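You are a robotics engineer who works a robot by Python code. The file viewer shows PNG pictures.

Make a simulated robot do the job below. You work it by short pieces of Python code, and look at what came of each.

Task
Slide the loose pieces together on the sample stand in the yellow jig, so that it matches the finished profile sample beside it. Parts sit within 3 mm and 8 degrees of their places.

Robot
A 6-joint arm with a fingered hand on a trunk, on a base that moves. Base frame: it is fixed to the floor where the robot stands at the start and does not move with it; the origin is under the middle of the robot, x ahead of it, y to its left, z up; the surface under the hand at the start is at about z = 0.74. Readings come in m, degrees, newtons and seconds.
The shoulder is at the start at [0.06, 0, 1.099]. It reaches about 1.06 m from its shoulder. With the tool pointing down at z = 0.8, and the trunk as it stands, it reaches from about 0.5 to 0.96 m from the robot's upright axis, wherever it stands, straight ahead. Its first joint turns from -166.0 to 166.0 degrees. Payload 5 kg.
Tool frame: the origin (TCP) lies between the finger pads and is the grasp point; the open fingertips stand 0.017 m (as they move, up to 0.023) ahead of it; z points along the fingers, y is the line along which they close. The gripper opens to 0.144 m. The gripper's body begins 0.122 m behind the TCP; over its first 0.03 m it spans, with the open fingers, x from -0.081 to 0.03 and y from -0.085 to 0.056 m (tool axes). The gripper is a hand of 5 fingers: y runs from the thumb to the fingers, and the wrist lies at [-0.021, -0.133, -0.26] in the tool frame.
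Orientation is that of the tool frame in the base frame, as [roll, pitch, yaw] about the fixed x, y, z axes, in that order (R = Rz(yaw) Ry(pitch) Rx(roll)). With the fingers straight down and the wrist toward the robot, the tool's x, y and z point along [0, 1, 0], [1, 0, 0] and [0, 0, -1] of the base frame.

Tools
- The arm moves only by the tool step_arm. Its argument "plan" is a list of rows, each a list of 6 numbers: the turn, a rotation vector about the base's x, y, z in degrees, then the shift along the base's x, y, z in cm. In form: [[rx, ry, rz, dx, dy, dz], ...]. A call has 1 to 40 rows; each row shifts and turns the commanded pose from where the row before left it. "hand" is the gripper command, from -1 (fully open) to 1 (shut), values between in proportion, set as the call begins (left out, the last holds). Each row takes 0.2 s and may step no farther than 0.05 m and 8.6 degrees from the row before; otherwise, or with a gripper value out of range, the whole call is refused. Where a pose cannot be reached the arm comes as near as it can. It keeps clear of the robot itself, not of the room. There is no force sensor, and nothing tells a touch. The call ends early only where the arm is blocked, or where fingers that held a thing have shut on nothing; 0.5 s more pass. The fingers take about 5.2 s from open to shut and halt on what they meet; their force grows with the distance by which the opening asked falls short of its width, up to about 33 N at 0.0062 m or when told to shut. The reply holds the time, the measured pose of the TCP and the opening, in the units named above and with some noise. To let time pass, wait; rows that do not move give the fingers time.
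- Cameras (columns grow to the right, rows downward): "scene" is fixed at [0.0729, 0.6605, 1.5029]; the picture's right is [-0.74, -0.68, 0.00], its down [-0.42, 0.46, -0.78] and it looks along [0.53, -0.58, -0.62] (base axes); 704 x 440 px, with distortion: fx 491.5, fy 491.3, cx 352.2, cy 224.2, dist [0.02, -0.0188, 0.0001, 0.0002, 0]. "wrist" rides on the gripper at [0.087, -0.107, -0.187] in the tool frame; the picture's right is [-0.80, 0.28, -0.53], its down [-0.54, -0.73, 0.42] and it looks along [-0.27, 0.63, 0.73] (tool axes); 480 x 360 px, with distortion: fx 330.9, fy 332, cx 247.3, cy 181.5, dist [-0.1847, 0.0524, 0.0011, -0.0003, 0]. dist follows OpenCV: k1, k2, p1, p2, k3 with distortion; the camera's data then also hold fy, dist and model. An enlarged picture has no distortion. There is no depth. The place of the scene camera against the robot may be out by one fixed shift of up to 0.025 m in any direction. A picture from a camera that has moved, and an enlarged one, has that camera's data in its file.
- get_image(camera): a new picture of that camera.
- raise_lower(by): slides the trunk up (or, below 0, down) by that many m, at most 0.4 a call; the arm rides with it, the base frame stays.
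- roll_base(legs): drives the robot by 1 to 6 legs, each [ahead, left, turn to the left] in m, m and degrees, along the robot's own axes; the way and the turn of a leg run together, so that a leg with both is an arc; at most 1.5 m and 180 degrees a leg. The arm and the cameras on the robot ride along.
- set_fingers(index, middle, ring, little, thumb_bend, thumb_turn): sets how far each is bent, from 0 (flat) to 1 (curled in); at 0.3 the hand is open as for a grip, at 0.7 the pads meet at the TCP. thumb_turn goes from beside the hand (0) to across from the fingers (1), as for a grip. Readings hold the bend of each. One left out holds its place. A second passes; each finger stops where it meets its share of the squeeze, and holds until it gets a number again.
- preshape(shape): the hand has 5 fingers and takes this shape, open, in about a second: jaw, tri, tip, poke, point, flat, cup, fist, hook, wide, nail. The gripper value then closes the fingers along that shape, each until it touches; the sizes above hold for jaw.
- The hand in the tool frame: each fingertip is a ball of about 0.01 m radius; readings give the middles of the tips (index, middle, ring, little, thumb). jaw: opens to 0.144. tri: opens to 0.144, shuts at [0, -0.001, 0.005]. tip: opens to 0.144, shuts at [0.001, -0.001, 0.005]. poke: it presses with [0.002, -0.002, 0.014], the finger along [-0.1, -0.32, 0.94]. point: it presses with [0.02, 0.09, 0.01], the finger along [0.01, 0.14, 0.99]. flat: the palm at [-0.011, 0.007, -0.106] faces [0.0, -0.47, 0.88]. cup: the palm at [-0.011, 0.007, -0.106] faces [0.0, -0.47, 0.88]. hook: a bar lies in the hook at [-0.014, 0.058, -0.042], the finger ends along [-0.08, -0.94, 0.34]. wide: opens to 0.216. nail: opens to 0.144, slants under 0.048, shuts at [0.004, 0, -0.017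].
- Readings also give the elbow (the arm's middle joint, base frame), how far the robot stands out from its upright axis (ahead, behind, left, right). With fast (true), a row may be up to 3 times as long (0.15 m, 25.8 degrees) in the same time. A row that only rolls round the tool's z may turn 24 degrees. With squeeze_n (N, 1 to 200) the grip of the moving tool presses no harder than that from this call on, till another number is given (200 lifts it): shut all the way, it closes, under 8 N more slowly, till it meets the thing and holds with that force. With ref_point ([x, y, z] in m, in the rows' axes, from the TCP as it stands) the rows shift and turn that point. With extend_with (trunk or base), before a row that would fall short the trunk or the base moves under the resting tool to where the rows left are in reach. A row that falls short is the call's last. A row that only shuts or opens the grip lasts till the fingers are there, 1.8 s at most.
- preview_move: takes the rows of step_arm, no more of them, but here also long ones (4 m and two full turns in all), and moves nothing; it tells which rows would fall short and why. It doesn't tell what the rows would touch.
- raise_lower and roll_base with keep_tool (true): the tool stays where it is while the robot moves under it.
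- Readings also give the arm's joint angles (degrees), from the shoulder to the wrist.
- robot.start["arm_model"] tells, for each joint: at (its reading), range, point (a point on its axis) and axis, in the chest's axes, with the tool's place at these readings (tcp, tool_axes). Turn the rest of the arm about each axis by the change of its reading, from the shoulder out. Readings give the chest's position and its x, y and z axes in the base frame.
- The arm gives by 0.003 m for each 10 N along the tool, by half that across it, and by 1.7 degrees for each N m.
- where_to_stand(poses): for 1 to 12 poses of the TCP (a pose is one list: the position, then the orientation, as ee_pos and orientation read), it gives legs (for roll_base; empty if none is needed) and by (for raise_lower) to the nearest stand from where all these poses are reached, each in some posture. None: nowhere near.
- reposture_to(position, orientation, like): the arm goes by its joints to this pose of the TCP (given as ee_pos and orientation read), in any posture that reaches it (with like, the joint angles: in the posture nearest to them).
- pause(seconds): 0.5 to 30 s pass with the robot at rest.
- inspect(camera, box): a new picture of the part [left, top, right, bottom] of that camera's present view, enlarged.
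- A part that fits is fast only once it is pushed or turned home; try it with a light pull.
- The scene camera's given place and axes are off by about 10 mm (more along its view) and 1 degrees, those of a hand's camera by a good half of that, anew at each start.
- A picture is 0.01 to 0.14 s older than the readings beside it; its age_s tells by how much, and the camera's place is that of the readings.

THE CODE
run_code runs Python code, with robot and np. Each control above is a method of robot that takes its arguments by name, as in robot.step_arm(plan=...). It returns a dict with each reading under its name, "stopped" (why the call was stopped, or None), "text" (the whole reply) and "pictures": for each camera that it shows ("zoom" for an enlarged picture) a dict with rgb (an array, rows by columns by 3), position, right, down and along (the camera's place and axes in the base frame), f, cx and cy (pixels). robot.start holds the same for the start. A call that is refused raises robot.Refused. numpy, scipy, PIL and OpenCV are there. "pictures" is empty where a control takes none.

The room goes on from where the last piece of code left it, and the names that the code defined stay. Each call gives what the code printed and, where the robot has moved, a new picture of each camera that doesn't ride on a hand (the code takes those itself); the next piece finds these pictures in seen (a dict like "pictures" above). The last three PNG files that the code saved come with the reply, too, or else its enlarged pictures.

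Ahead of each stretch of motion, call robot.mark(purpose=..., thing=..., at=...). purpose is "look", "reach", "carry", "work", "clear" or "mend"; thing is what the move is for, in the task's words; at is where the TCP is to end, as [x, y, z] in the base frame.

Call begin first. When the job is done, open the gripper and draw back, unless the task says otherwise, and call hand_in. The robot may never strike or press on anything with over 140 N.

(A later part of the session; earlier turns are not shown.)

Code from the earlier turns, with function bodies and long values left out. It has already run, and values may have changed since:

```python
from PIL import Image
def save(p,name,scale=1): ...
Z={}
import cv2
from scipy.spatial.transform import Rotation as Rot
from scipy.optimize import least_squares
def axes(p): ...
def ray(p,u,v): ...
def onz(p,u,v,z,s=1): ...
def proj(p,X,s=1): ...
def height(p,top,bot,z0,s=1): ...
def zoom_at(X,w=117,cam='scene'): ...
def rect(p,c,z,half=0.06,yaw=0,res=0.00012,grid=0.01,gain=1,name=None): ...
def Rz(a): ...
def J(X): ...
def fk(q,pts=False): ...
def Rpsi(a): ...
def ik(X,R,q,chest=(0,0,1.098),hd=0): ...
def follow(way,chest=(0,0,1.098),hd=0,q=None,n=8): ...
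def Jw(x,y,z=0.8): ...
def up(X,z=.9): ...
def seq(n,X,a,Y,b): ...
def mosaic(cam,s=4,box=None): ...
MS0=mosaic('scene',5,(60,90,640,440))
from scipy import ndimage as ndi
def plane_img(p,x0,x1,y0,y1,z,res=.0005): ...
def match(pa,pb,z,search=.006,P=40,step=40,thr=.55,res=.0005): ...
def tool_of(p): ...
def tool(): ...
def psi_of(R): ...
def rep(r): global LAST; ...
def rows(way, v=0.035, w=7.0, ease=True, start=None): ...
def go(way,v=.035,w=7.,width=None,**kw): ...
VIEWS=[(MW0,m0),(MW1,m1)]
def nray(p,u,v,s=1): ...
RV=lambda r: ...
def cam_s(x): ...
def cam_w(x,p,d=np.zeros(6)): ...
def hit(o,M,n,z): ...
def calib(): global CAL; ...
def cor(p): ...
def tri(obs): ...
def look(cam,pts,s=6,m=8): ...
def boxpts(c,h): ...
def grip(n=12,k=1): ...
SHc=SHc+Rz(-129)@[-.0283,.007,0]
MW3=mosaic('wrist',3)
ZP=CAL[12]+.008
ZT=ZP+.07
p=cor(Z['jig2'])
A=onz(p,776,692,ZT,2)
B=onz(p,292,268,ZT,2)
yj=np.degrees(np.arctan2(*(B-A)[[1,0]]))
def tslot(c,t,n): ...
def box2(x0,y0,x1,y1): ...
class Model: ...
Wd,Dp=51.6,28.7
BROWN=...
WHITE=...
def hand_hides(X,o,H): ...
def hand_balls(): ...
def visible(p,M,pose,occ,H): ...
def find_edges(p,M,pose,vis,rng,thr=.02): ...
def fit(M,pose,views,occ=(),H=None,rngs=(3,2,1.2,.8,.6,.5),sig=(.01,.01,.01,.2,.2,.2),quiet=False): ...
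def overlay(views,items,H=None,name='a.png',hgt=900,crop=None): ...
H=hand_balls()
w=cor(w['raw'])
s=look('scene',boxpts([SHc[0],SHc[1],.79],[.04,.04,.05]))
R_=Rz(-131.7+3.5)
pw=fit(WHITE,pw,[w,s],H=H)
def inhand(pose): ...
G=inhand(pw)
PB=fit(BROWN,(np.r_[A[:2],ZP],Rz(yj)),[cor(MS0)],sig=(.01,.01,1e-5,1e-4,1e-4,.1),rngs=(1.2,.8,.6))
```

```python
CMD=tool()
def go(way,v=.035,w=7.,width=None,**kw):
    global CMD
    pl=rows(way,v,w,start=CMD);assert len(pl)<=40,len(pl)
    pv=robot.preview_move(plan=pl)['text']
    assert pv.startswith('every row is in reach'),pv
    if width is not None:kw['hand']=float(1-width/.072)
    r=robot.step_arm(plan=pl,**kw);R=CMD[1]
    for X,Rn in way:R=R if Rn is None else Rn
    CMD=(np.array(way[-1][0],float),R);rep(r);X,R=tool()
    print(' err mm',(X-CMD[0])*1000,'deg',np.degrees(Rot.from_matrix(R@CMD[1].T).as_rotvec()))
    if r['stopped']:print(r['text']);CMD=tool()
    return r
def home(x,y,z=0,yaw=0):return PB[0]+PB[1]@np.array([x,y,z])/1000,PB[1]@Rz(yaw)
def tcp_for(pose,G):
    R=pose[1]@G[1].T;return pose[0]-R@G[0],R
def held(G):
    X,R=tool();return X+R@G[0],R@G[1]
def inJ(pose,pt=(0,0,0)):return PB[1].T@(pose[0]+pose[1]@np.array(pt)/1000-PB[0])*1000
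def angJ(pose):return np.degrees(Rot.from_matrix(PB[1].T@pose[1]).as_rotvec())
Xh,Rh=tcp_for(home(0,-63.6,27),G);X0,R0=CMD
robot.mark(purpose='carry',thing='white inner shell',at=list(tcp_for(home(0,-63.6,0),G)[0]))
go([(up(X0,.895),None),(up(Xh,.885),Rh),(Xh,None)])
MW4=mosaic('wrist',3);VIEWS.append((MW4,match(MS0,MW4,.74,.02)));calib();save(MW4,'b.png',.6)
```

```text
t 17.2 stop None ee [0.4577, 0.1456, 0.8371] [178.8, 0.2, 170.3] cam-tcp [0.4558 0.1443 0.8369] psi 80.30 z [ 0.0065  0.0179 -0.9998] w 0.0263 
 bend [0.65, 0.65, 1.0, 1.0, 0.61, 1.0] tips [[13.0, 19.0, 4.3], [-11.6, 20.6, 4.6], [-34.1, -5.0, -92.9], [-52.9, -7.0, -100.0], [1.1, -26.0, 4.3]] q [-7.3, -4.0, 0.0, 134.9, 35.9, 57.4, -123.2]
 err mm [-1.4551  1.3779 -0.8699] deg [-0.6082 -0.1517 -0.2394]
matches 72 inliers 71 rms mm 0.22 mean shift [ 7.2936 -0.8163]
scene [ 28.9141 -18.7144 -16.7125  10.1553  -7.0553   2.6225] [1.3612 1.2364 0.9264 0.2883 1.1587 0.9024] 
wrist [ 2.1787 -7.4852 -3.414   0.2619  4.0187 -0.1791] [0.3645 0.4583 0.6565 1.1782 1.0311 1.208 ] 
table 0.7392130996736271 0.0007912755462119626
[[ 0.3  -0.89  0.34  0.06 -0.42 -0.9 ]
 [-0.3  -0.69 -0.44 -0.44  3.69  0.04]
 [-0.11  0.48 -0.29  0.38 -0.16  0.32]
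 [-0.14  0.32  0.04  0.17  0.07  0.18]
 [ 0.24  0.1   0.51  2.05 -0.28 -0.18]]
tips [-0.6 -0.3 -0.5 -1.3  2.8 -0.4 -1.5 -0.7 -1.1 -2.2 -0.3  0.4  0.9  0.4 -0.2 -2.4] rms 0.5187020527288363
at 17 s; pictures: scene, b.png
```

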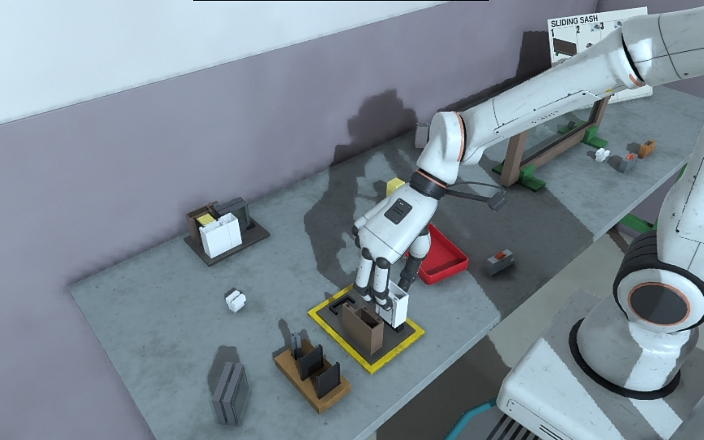

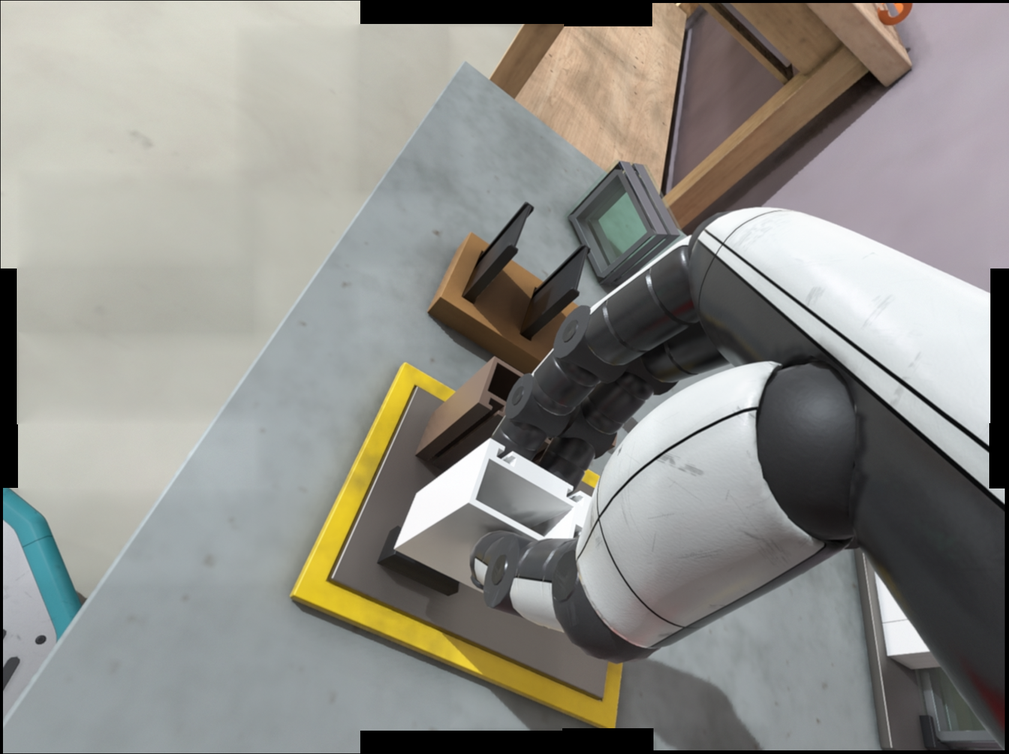

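```python
def cor(p):
    p=p.get('raw',p);q=dict(p)
    if np.allclose(p['position'],MS0['position']):o,M=cam_s(CAL)
    else:
        d=np.zeros(6)
        for i,(v,m) in enumerate(VIEWS):
            if np.allclose(v['position'],p['position'],atol=1e-6) and np.allclose(v['along'],p['along'],atol=1e-6) and len(CAL)>=19+6*i:d=CAL[13+6*i:19+6*i]
        o,M=cam_w(CAL,p,d)
    q.update(position=o,right=M[0],down=M[1],along=M[2],raw=p);return q
def refit_jig():
    global PB,ZP,ZT
    ZP=CAL[12]+.008;ZT=ZP+.07
    p=cor(Z['jig2']);A=onz(p,776,692,ZT,2)
    PB=fit(BROWN,(np.r_[A[:2]+[.0003,.0002],ZP],PB[1]),[cor(MS0)],sig=(.01,.01,1e-5,1e-4,1e-4,.1),rngs=(.8,.6),quiet=True)
refit_jig();print(PB)
def corners(M,pose):return pose[0]+M.E.reshape(-1,3)@pose[1].T/1000
H=hand_balls();ph=held(G);pts=np.vstack([corners(WHITE,ph),corners(BROWN,PB),corners(WHITE,home(0,-63.6))])
w=look('wrist',pts);s=look('scene',pts)
pb2=fit(BROWN,PB,[w,s],[(WHITE,ph)],H,rngs=(1.2,.8,.6));print('brown check',inJ(pb2),angJ(pb2))
ph=fit(WHITE,ph,[w,s],[(BROWN,PB)],H);print(inJ(ph),inJ(ph,(22.8,-17.35,0)),angJ(ph))
SPG=Model(box2(-19.7,-8.45,19.7,8.45),h=10)
ps=fit(SPG,home(22.6,-80.9),[cor(MS0)],[(BROWN,PB)],rngs=(1,.6),sig=(.01,.01,1e-5,1e-4,1e-4,1e-4));print('spigot',inJ(ps))
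overlay([w,s],[(WHITE,ph),(BROWN,PB),(SPG,ps)],H)
```

```text
(array([0.4385, 0.2178, 0.7472]), array([[ 0.994 ,  0.1095,  0.    ],
       [-0.1095,  0.994 ,  0.    ],
       [-0.    , -0.    ,  1.    ]]))
fit n [489, 668] med px 0.28 inl 0.92
brown check [-0.5521  0.3692  0.6949] [-0.0389  0.0537  0.0417]
fit n [348, 591] med px 0.41 inl 0.91
[  0.7809 -59.6972  26.119 ] [ 23.298  -77.4115  26.3338] [-0.2718 -0.3327 -0.9224]
fit n [127] med px 0.34 inl 0.92
spigot [ 22.8132 -80.5199   0.0002]
at 17 s; pictures: a.png
```

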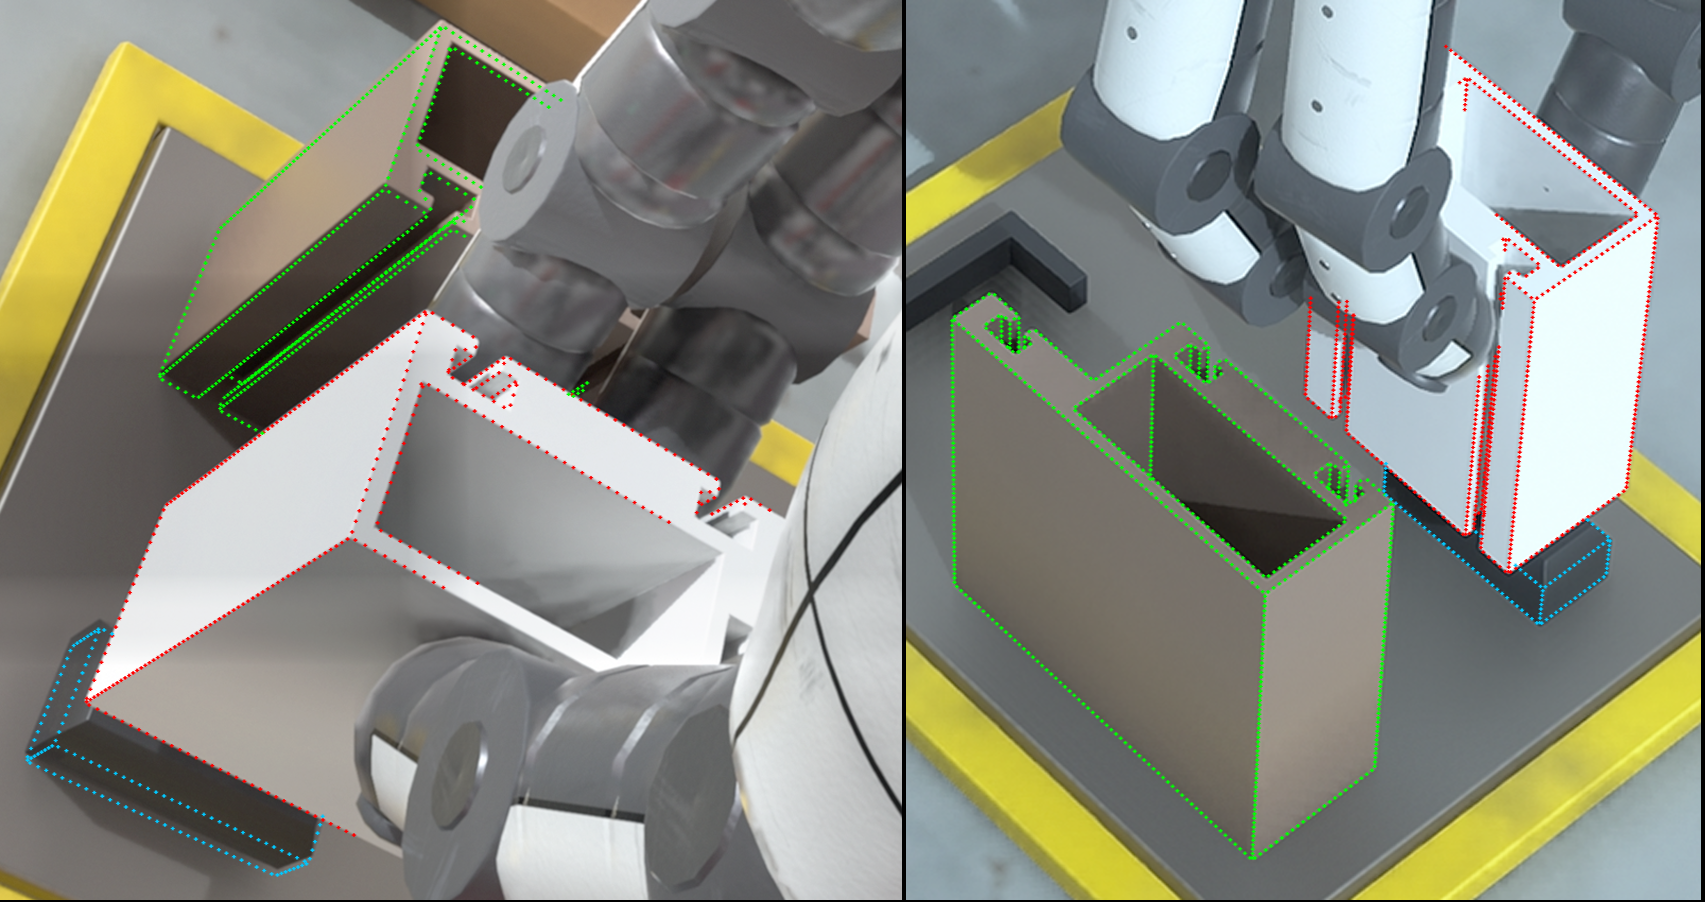

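```python
DZP=.0087
def refit_jig():
    global PB,ZP,ZT
    ZP=CAL[12]+DZP;ZT=ZP+.07
    p=cor(Z['jig2']);A=onz(p,776,692,ZT,2)
    PB=fit(BROWN,(np.r_[A[:2]+[.0003,.0002],ZP],PB[1]),[cor(MS0)],sig=(.01,.01,1e-5,1e-4,1e-4,.1),rngs=(.8,.6),quiet=True)
refit_jig()
def aim(ph,target):
    # commanded tool pose that takes the part from its measured pose to target
    dR=target[1]@ph[1].T;X,R=tool()
    Xn=target[0]+dR@(X-ph[0]);return CMD[0]+Xn-X,dR@CMD[1]
def measure(M,G,occ,tex=True,rngs=(3,2,1.2,.8,.6,.5),sig=(.01,.01,.01,.2,.2,.2),ref=(0,0,0),crop=None):
    global w,s,H
    if tex:
        mw=mosaic('wrist',3);m=match(MS0,mw,.74,.02)
        if m is not None and len(m[0])>25:
            VIEWS.append((mw,m))
            import io,contextlib
            with contextlib.redirect_stdout(io.StringIO()):calib()
            refit_jig();print('view corr',CAL[-6:]*1000)
    occ=occ() if callable(occ) else occ
    H=hand_balls();ph=held(G);pts=np.vstack([corners(M,ph)]+[corners(m,q) for m,q in occ])
    w=look('wrist',pts);s=look('scene',pts)
    ph=fit(M,ph,[w,s],occ,H,rngs=rngs,sig=sig)
    if occ:
        pb2=fit(BROWN,PB,[w,s],[(M,ph)]+list(occ[1:]),H,rngs=(1.2,.8,.6));print('brown check',inJ(pb2,(26,-25,70))-[26,-25,70],angJ(pb2))
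    print('part',inJ(ph,ref),angJ(ph));overlay([w,s],[(M,ph)]+list(occ),H,crop=crop);return ph
G=inhand(ph)
go([aim(ph,home(0,-63.2,19))],v=.004)
ph=measure(WHITE,G,lambda:[(BROWN,PB)],ref=(22.8,-17.35,0))
```

```text
t 18.9 stop None ee [0.4554, 0.1422, 0.83] [178.5, -0.2, 171.3] cam-tcp [0.4548 0.1411 0.8303] psi 81.26 z [-0.0022  0.0274 -0.9996] w 0.0263 
 bend [0.65, 0.65, 1.0, 1.0, 0.61, 1.0] tips [[13.0, 19.0, 4.3], [-11.6, 20.6, 4.6], [-34.1, -5.0, -92.9], [-52.9, -7.0, -100.0], [1.1, -26.0, 4.3]] q [-6.6, -2.8, 0.0, 135.0, 36.3, 58.2, -125.7]
 err mm [-1.5227  1.0968 -0.8135] deg [-0.3697  0.022  -0.1482]
matches 72 inliers 70 rms mm 0.23 mean shift [ 6.6039 -0.0443]
view corr [-0.1404  0.2356  0.1739  0.0225 -2.3027  0.1424]
fit n [356, 593] med px 0.43 inl 0.90
fit n [459, 667] med px 0.29 inl 0.89
brown check [ 0.0812 -0.0524 -0.1379] [-0.0316  0.1044  0.078 ]
part [ 22.0382 -80.4312  18.6727] [0.0712 0.0779 0.144 ]
at 19 s; pictures: scene, a.png
```

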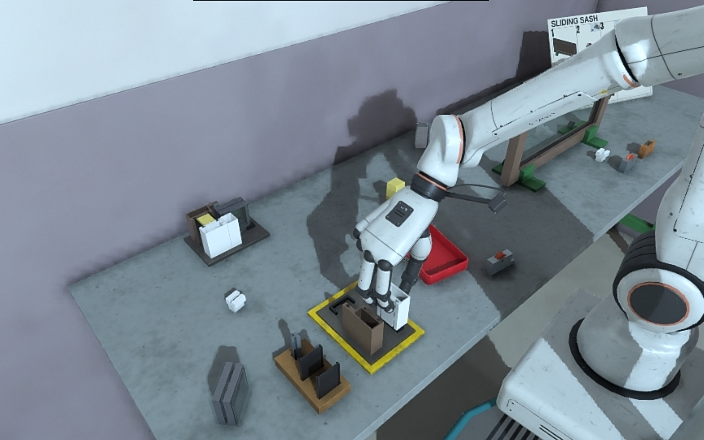

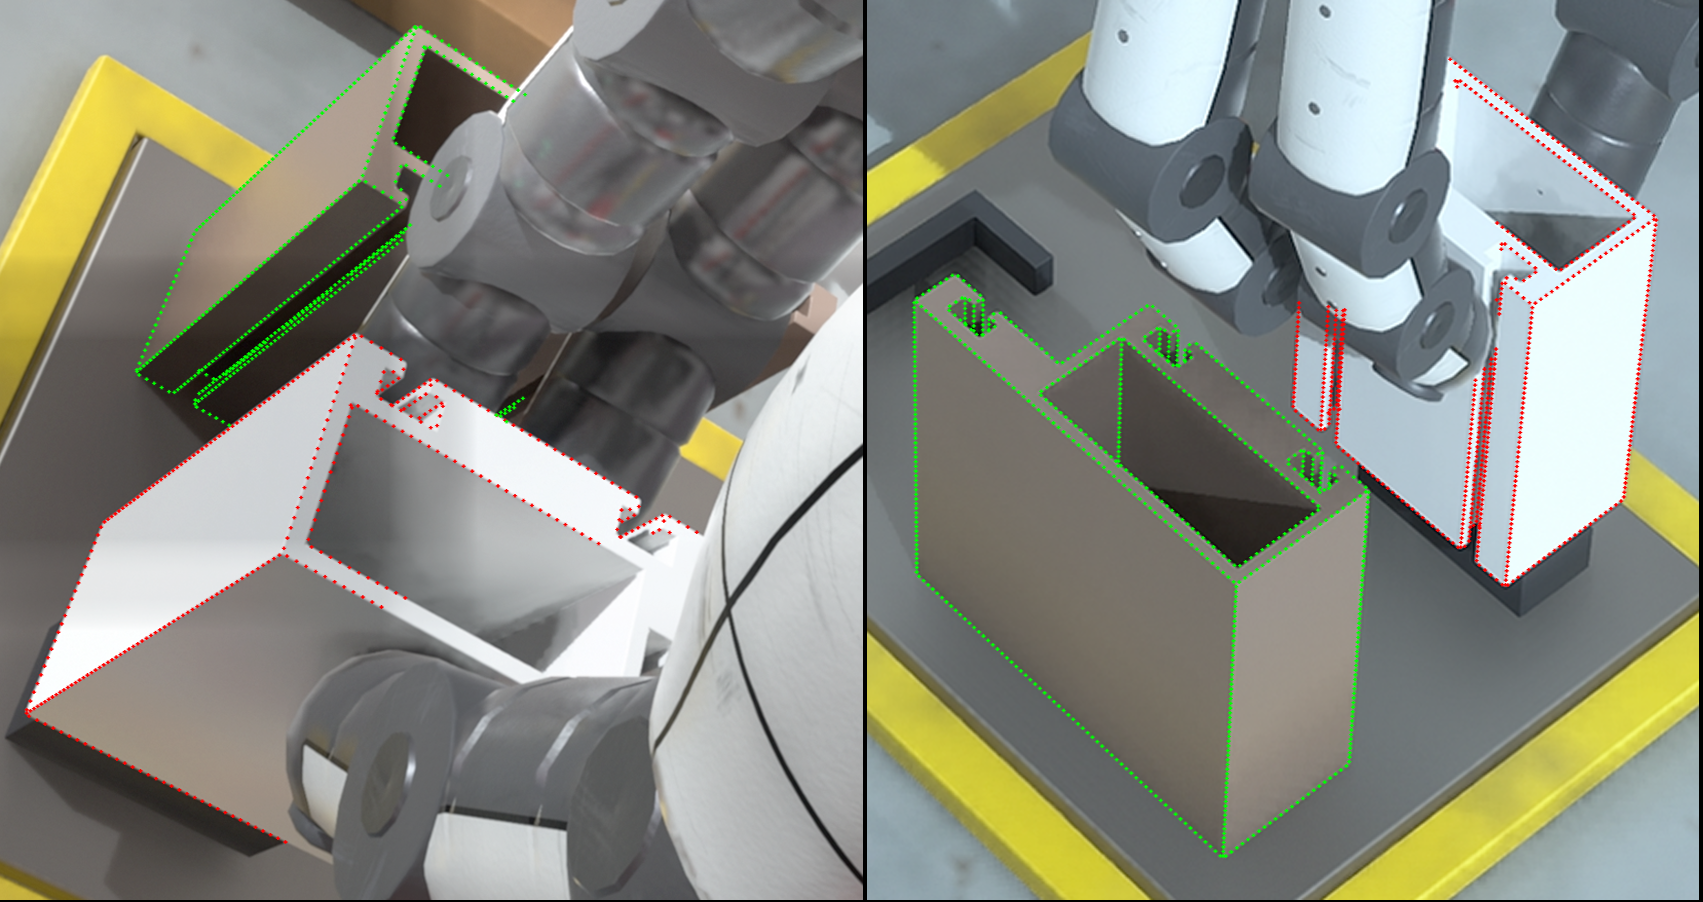

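```python
G=inhand(ph)
go([aim(ph,home(0,-63.2,13)),aim(ph,home(0,-63.2,-.3))],v=.005)
ph=measure(WHITE,G,lambda:[(BROWN,PB)],ref=(22.8,-17.35,0))
```

```text
t 20.5 stop None ee [0.4565, 0.1412, 0.8147] [177.7, 0.0, 171.4] cam-tcp [0.4559 0.1405 0.8165] psi 81.27 z [ 0.005   0.0413 -0.9991] w 0.0247 
 bend [0.66, 0.66, 1.0, 1.0, 0.61, 1.0] tips [[12.9, 17.7, 5.0], [-12.9, 18.4, 6.0], [-34.1, -5.0, -92.9], [-52.9, -7.0, -100.0], [0.4, -26.2, 3.1]] q [-5.9, -0.9, 0.0, 135.9, 39.6, 56.8, -129.5]
 err mm [-1.0712  0.6693  4.3738] deg [ 0.5051 -0.3215 -0.0068]
matches 73 inliers 72 rms mm 0.20 mean shift [6.3161 1.3041]
view corr [ 0.0393 -0.1933 -0.1936 -0.2431 -1.0587 -0.8016]
fit n [343, 567] med px 0.41 inl 0.88
fit n [410, 666] med px 0.28 inl 0.90
brown check [ 0.0518 -0.0118 -0.0609] [-0.0435  0.0866  0.0839]
part [ 22.9772 -80.199    3.9749] [ 2.4303  0.5705 -0.7286]
at 21 s; pictures: scene, a.png
```

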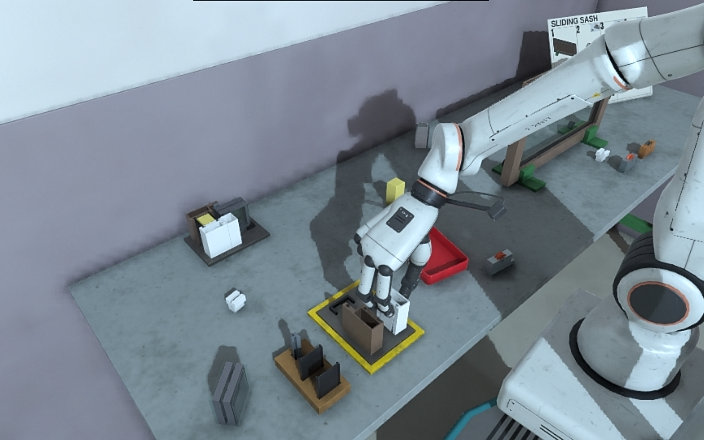

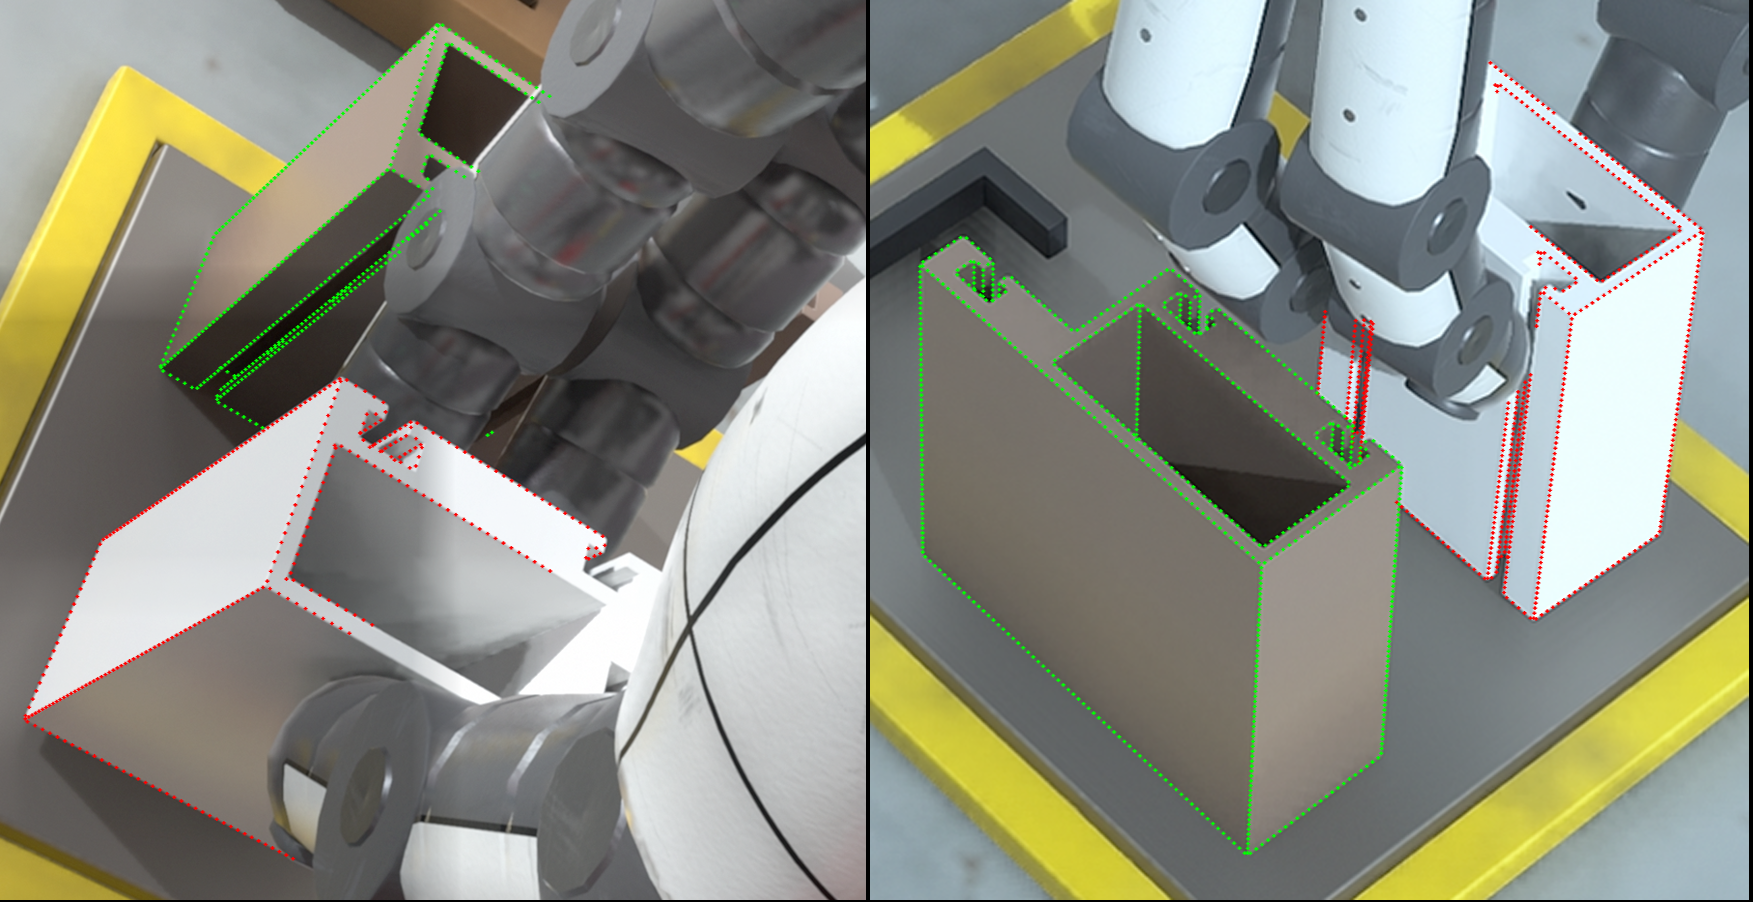

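```python
X0,R0=CMD;jy=PB[1][:,1];jx=PB[1][:,0];ez=np.array([0,0,1.])
robot.mark(purpose='clear',thing='white inner shell',at=list(X0+.05*ez))
go([(X0+.006*ez-.001*jy,None),(X0+.012*ez-.0028*jy,None)],v=.005,width=.036)
go([(X0+.05*ez-.0028*jy,None)],v=.015)
def settled(M,pose,occ,tex=True,**k):return measure(M,inhand(pose),occ,tex,**k)
PW=settled(WHITE,home(0,-63.2,0),lambda:[(BROWN,PB)])
```

```text
t 22.0 stop None ee [0.4567, 0.1392, 0.825] [178.5, -0.2, 171.3] cam-tcp [0.4563 0.1365 0.8246] psi 81.30 z [ 0.0006  0.0266 -0.9996] w 0.0345 
 bend [0.63, 0.62, 1.0, 1.0, 0.59, 1.0] tips [[13.6, 24.1, 5.0], [-13.2, 24.0, 5.6], [-34.1, -5.0, -92.9], [-52.9, -7.0, -100.0], [0.3, -30.3, 4.1]] q [-6.0, -2.1, 0.0, 135.2, 36.9, 57.9, -127.0]
 err mm [-0.3282 -0.5949  0.4673] deg [-0.3394 -0.07    0.0294]
t 23.5 stop None ee [0.4564, 0.1385, 0.8606] [178.5, -0.2, 171.3] cam-tcp [0.4557 0.1373 0.8614] psi 81.28 z [ 0.0011  0.0266 -0.9996] w 0.038 
 bend [0.6, 0.6, 0.96, 0.97, 0.59, 1.0] tips [[13.6, 27.3, 5.2], [-12.7, 27.8, 6.2], [-35.1, -10.4, -80.0], [-50.9, -12.7, -89.1], [0.3, -30.3, 4.1]] q [-5.9, -6.1, 0.0, 133.2, 31.7, 62.5, -122.5]
 err mm [-0.8996  0.2691 -0.7803] deg [-0.3396 -0.0994  0.0095]
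matches 69 inliers 68 rms mm 0.19 mean shift [8.3541 0.5651]
view corr [-0.2993 -0.0279  0.2812  0.6616 -0.1048 -0.6402]
fit n [453, 808] med px 0.41 inl 0.92
fit n [860, 667] med px 0.39 inl 0.87
brown check [ 0.0894 -0.0991 -0.1727] [0.0119 0.0438 0.1247]
part [  0.3498 -62.6284  -0.0889] [ 0.01    0.1172 -0.1922]
at 23 s; pictures: scene, a.png
```

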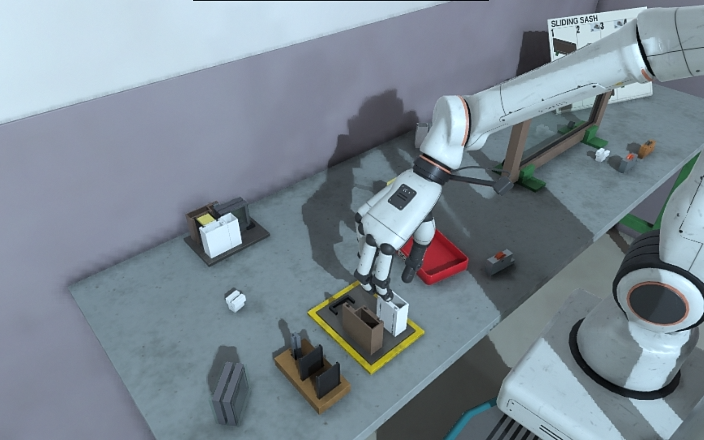

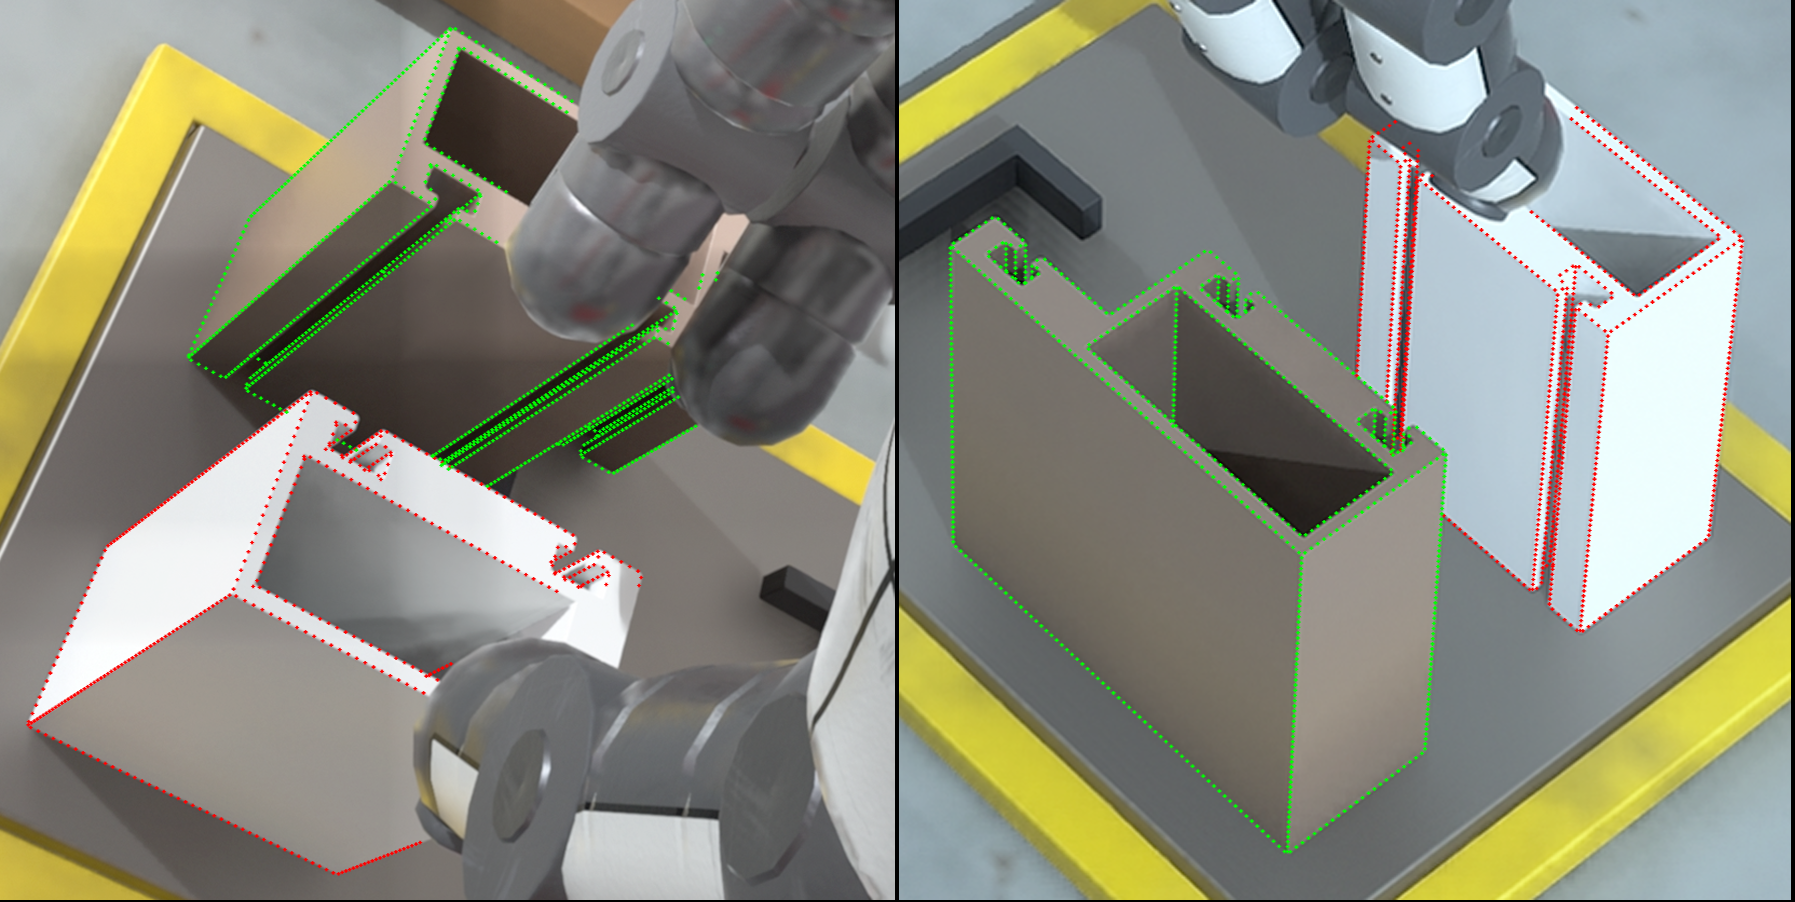

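```python
pts=boxpts([.48,.32,.785],[.065,.04,.035]);wr=look('wrist',pts);sr=look('scene',pts)
save(wr,'a.png');save(sr,'b.png',1.5)
```

```text
at 23 s; pictures: a.png, b.png
```

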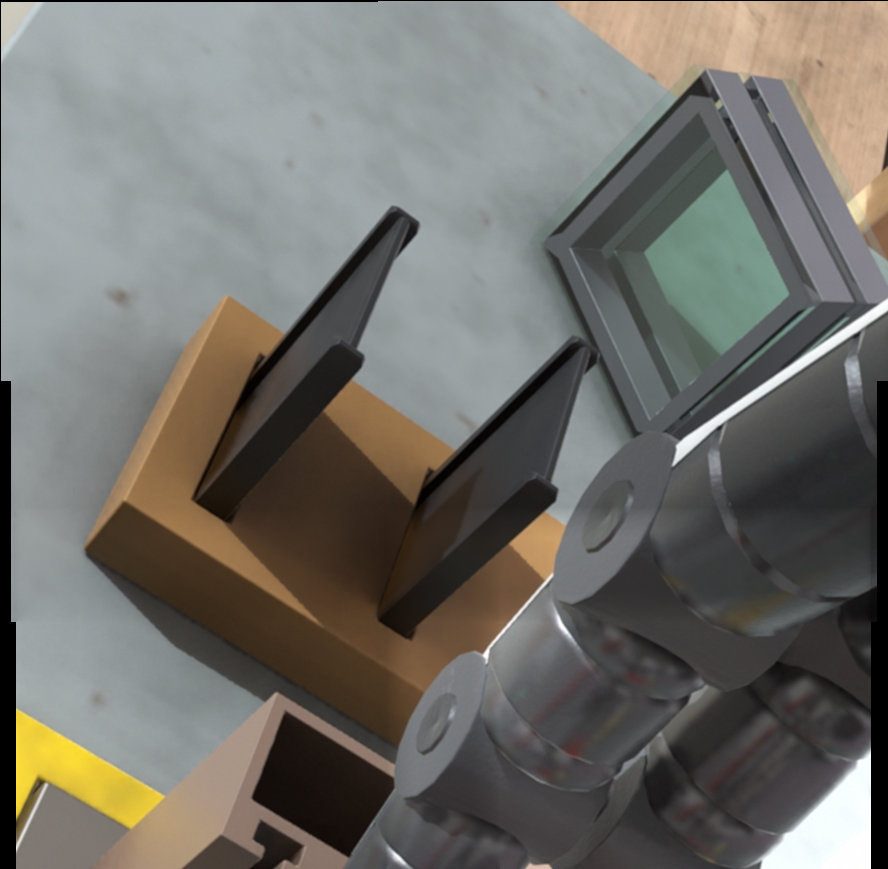

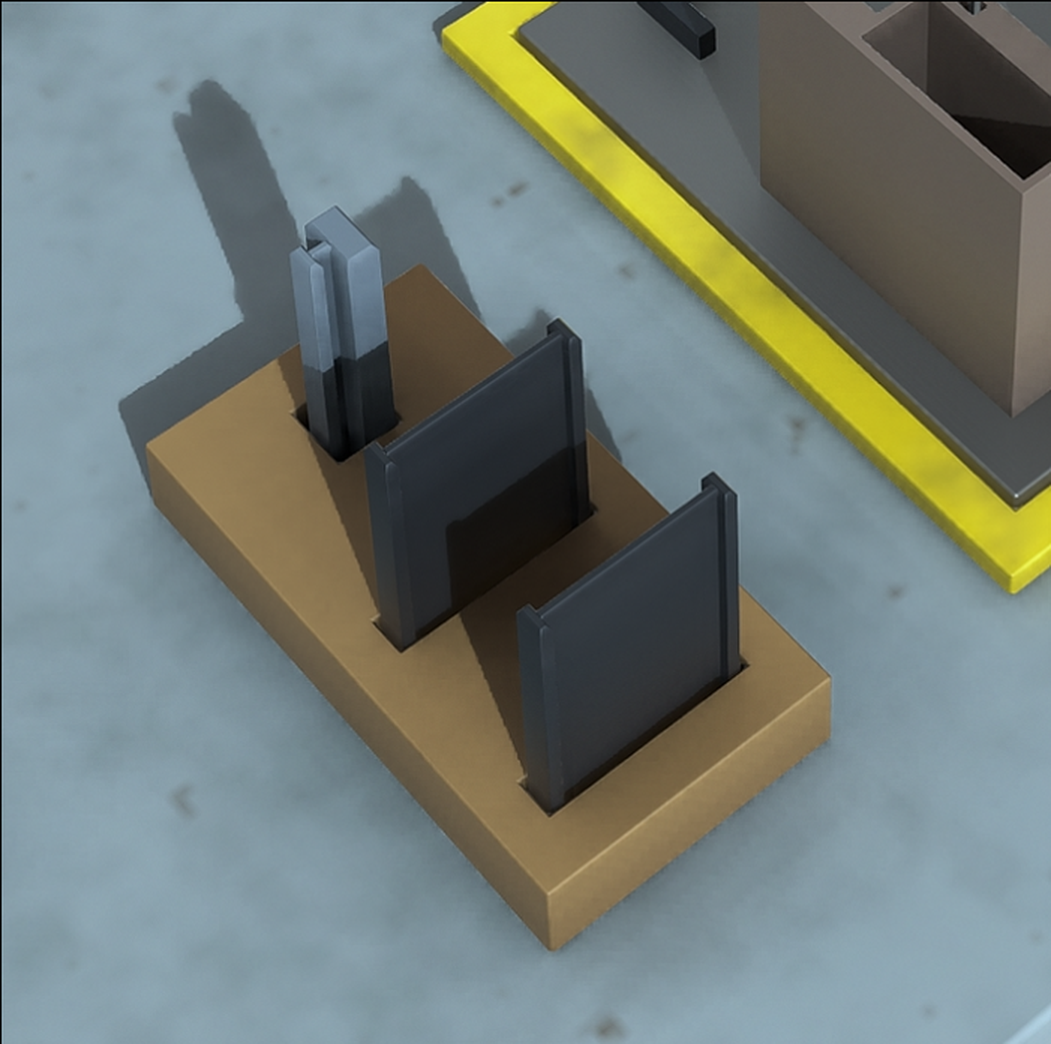

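```python
T=[tri([(wr,*a,1),(sr,*b,1.5)]) for a,b in [((407,215),(535,616)),((352,350),(721,485)),((589,346),(383,452)),((546,483),(566,331))]]
for t in T:print(t)
S1=(T[0][0]+T[1][0])/2;S2=(T[2][0]+T[3][0])/2;zs=(S1[2]+S2[2])/2
a=rect(wr,S1,zs,.028,-6,.00007,.005,gain=2);b=rect(sr,S1,zs,.028,-6,.00007,.005,gain=2)
Image.fromarray(np.hstack([a,b])).save('a.png')
GK=onz(sr,330,240,zs,1.5);print(GK)
a=rect(sr,GK,zs,.014,-6,.00004,.002,gain=1.2)
p=cor(Z['sample2']);A2=onz(p,90,395,CAL[12]+.0785,2);B2=onz(p,640,152,CAL[12]+.0785,2);ys=np.degrees(np.arctan2(*(B2-A2)[[1,0]]));print(np.linalg.norm(B2-A2),ys)
b=rect(p,A2+Rz(ys)@[.0687,-.01,0],A2[2],.014,ys,.00004,.002,gain=1.5)
Image.fromarray(np.hstack([a,b])).save('b.png')
```

```text
(array([0.443 , 0.3432, 0.8129]), [0.04, 0.04])
(array([0.4385, 0.3014, 0.8124]), [0.37, 0.37])
(array([0.4877, 0.338 , 0.8131]), [0.2, 0.2])
(array([0.4829, 0.2965, 0.8125]), [0.35, 0.35])
[0.53   0.3121 0.8127]
0.07762093022597903 -95.53001408601608
at 23 s; pictures: a.png, b.png
```

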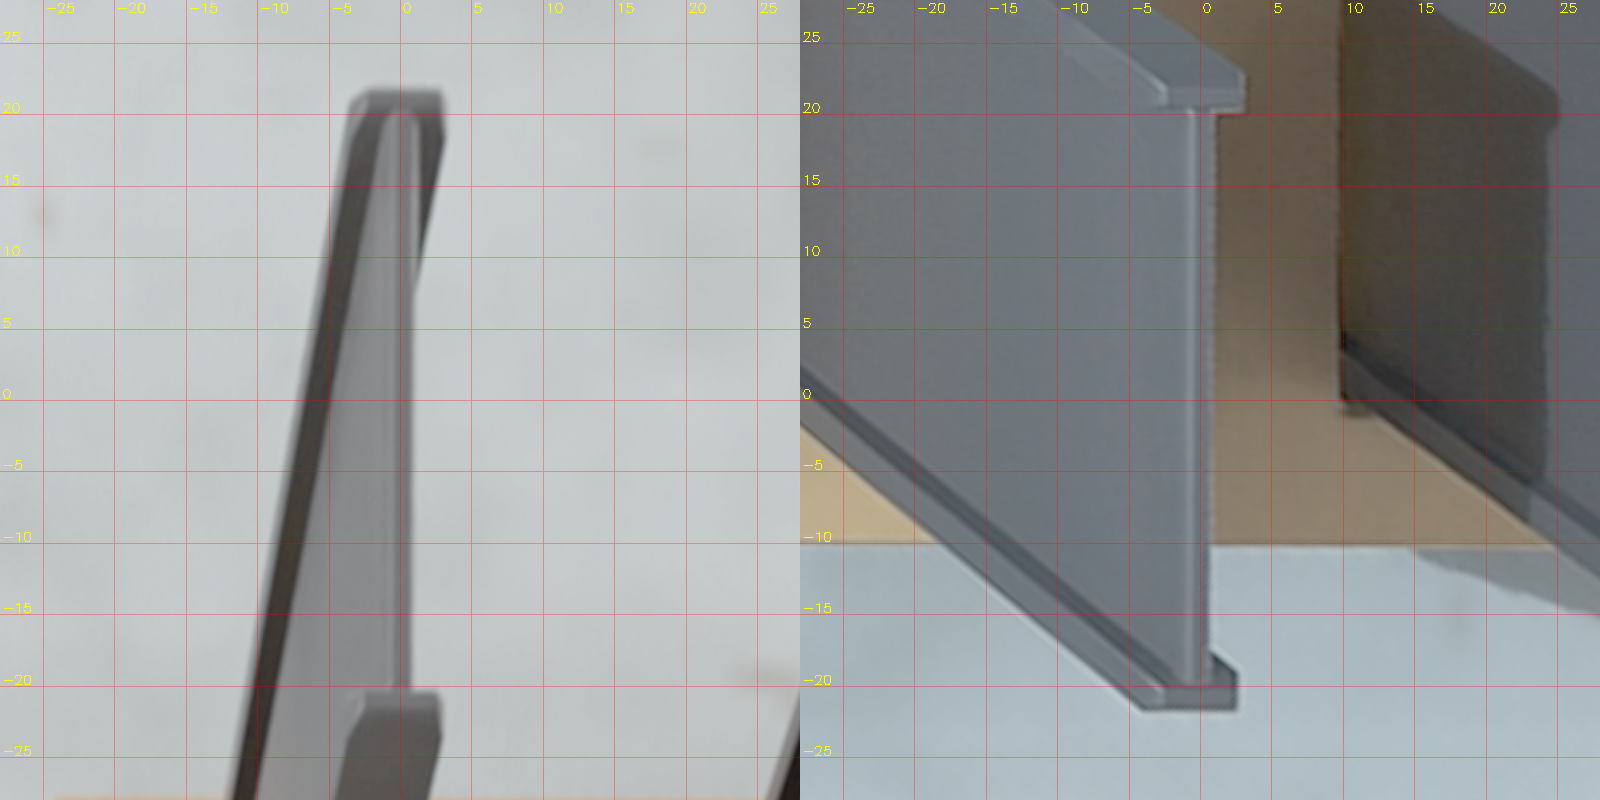

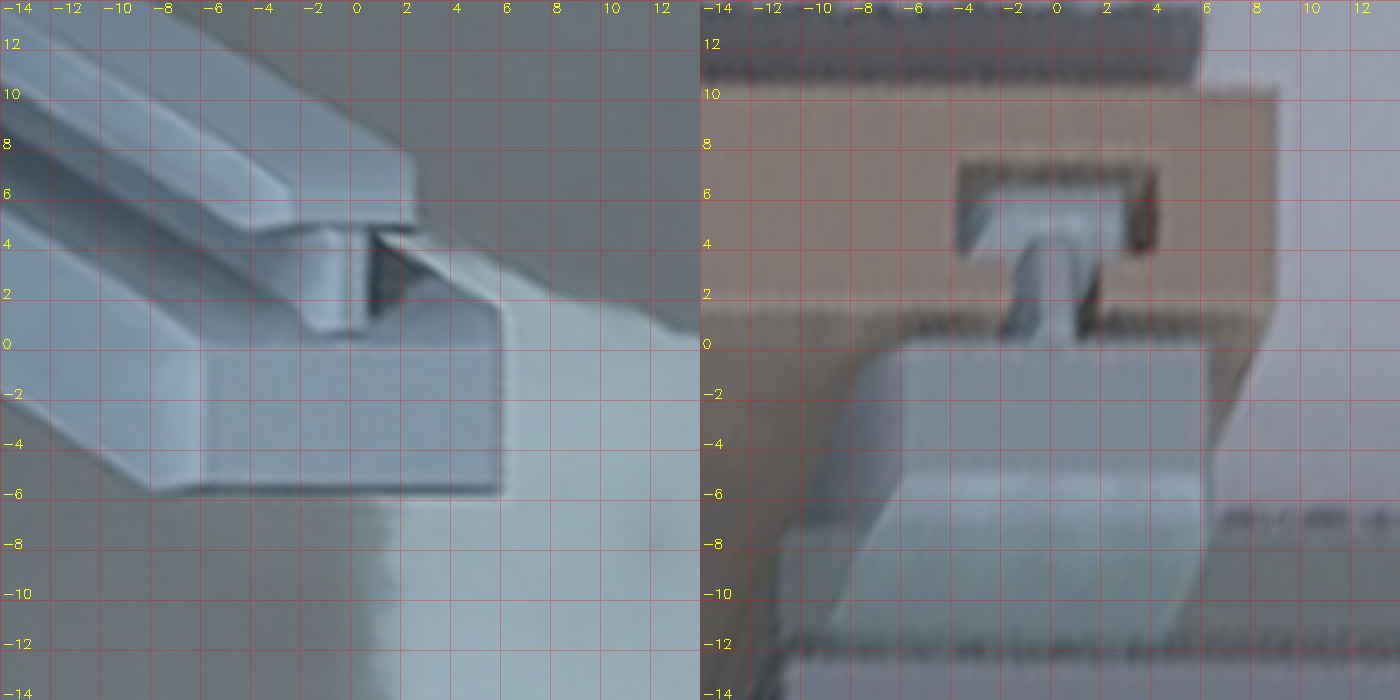

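```python
def cham(x0,y0,x1,y1,ix,iy,h=70,c=3,z0=0,vert=True):
    E=[];P=box2(x0,y0,x1,y1);Q=box2(x0+ix,y0+iy,x1-ix,y1-iy)
    for i in range(4):
        if vert:E+=[([*P[i],z0+c],[*P[i],h-c])]
        E+=[([*Q[i],z],[*Q[(i+1)%4],z]) for z in(z0,h)]
    return E
STRIP=Model([(-3.3,-22.2),(3.3,-22.2),(3.3,-19.8),(1.1,-19.8),(1.1,19.8),(3.3,19.8),(3.3,22.2),(-3.3,22.2),(-3.3,19.8),(-1.1,19.8),(-1.1,-19.8),(-3.3,-19.8)],
   edges=cham(-3.3,19.8,3.3,22.2,.8,.55)+cham(-3.3,-22.2,3.3,-19.8,.8,.55)+[([x,-20,z],[x,20,z]) for x in(-.55,.55) for z in(0,70)])
STRIP.z0=1.2
PS=[]
for S in(S1,S2):
    q=fit(STRIP,(np.r_[S[:2],zs-.07],Rz(-6)),[wr,sr],rngs=(.8,.6,.5),sig=(.003,.003,.003,.03,.03,.05));PS.append(q);print(q[0],Rot.from_matrix(q[1]).as_euler('xyz',True))
Sg=PS[0][0]+PS[0][1]@[0,0,.0665]
robot.mark(purpose='reach',thing='first black strip',at=list(Sg))
go([([.447,.26,.865],Rpsi(15)),(up(Sg,.85),Rpsi(-6.2)),(up(Sg,.838),None)],width=.016)
def at(M,pose,occ=(),pad=.012,**k):
    global w,s,H
    H=hand_balls();c=corners(M,pose);pts=np.vstack([c+pad,c-pad]+[c for c,r in H[::7]]);w=look('wrist',pts);s=look('scene',pts)
    q=fit(M,pose,[w,s] if k.pop('both',True) else [w],occ,H,**k);overlay([w,s],[(M,q)],H,crop=np.vstack([c+pad,c-pad]));g=inhand(q)
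    print(q[0],Rot.from_matrix(q[1]).as_euler('xyz',True),'top in tool',(g[0]+g[1]@[0,0,M.h/1000])*1000);return q
q=at(STRIP,PS[0],both=False,rngs=(1.5,1,.6,.5),sig=(.003,.003,.0002,.01,.01,.05))
```

```text
fit n [322, 306] med px 0.55 inl 0.79
[0.4409 0.3223 0.7426] [-0.0807  0.1616 -6.6464]
fit n [293, 321] med px 0.49 inl 0.92
[0.4854 0.3175 0.7428] [ 0.0861  0.183  -6.2902]
t 27.3 stop None ee [0.4406, 0.324, 0.8378] [-179.9, 0.1, 83.5] cam-tcp [0.4399 0.3248 0.8393] psi -6.51 z [ 0.0004 -0.0019 -1.    ] w 0.0144 
 bend [0.65, 0.65, 0.95, 0.96, 0.66, 1.0] tips [[12.8, 18.0, 6.6], [-13.3, 17.6, 5.5], [-35.4, -10.2, -79.0], [-52.3, -11.7, -87.0], [0.4, -19.3, 5.2]] q [-60.9, 4.6, 0.0, 124.7, -64.1, 54.6, 86.7]
 err mm [-1.1064  2.4429  1.2675] deg [-0.1068 -0.0235 -0.3139]
fit n [187] med px 0.56 inl 0.75
[0.4423 0.3223 0.7427] [-0.6944 -1.4161 -6.382 ] top in tool [-1.4028  0.9292 26.5834]
at 27 s; pictures: scene, a.png
```

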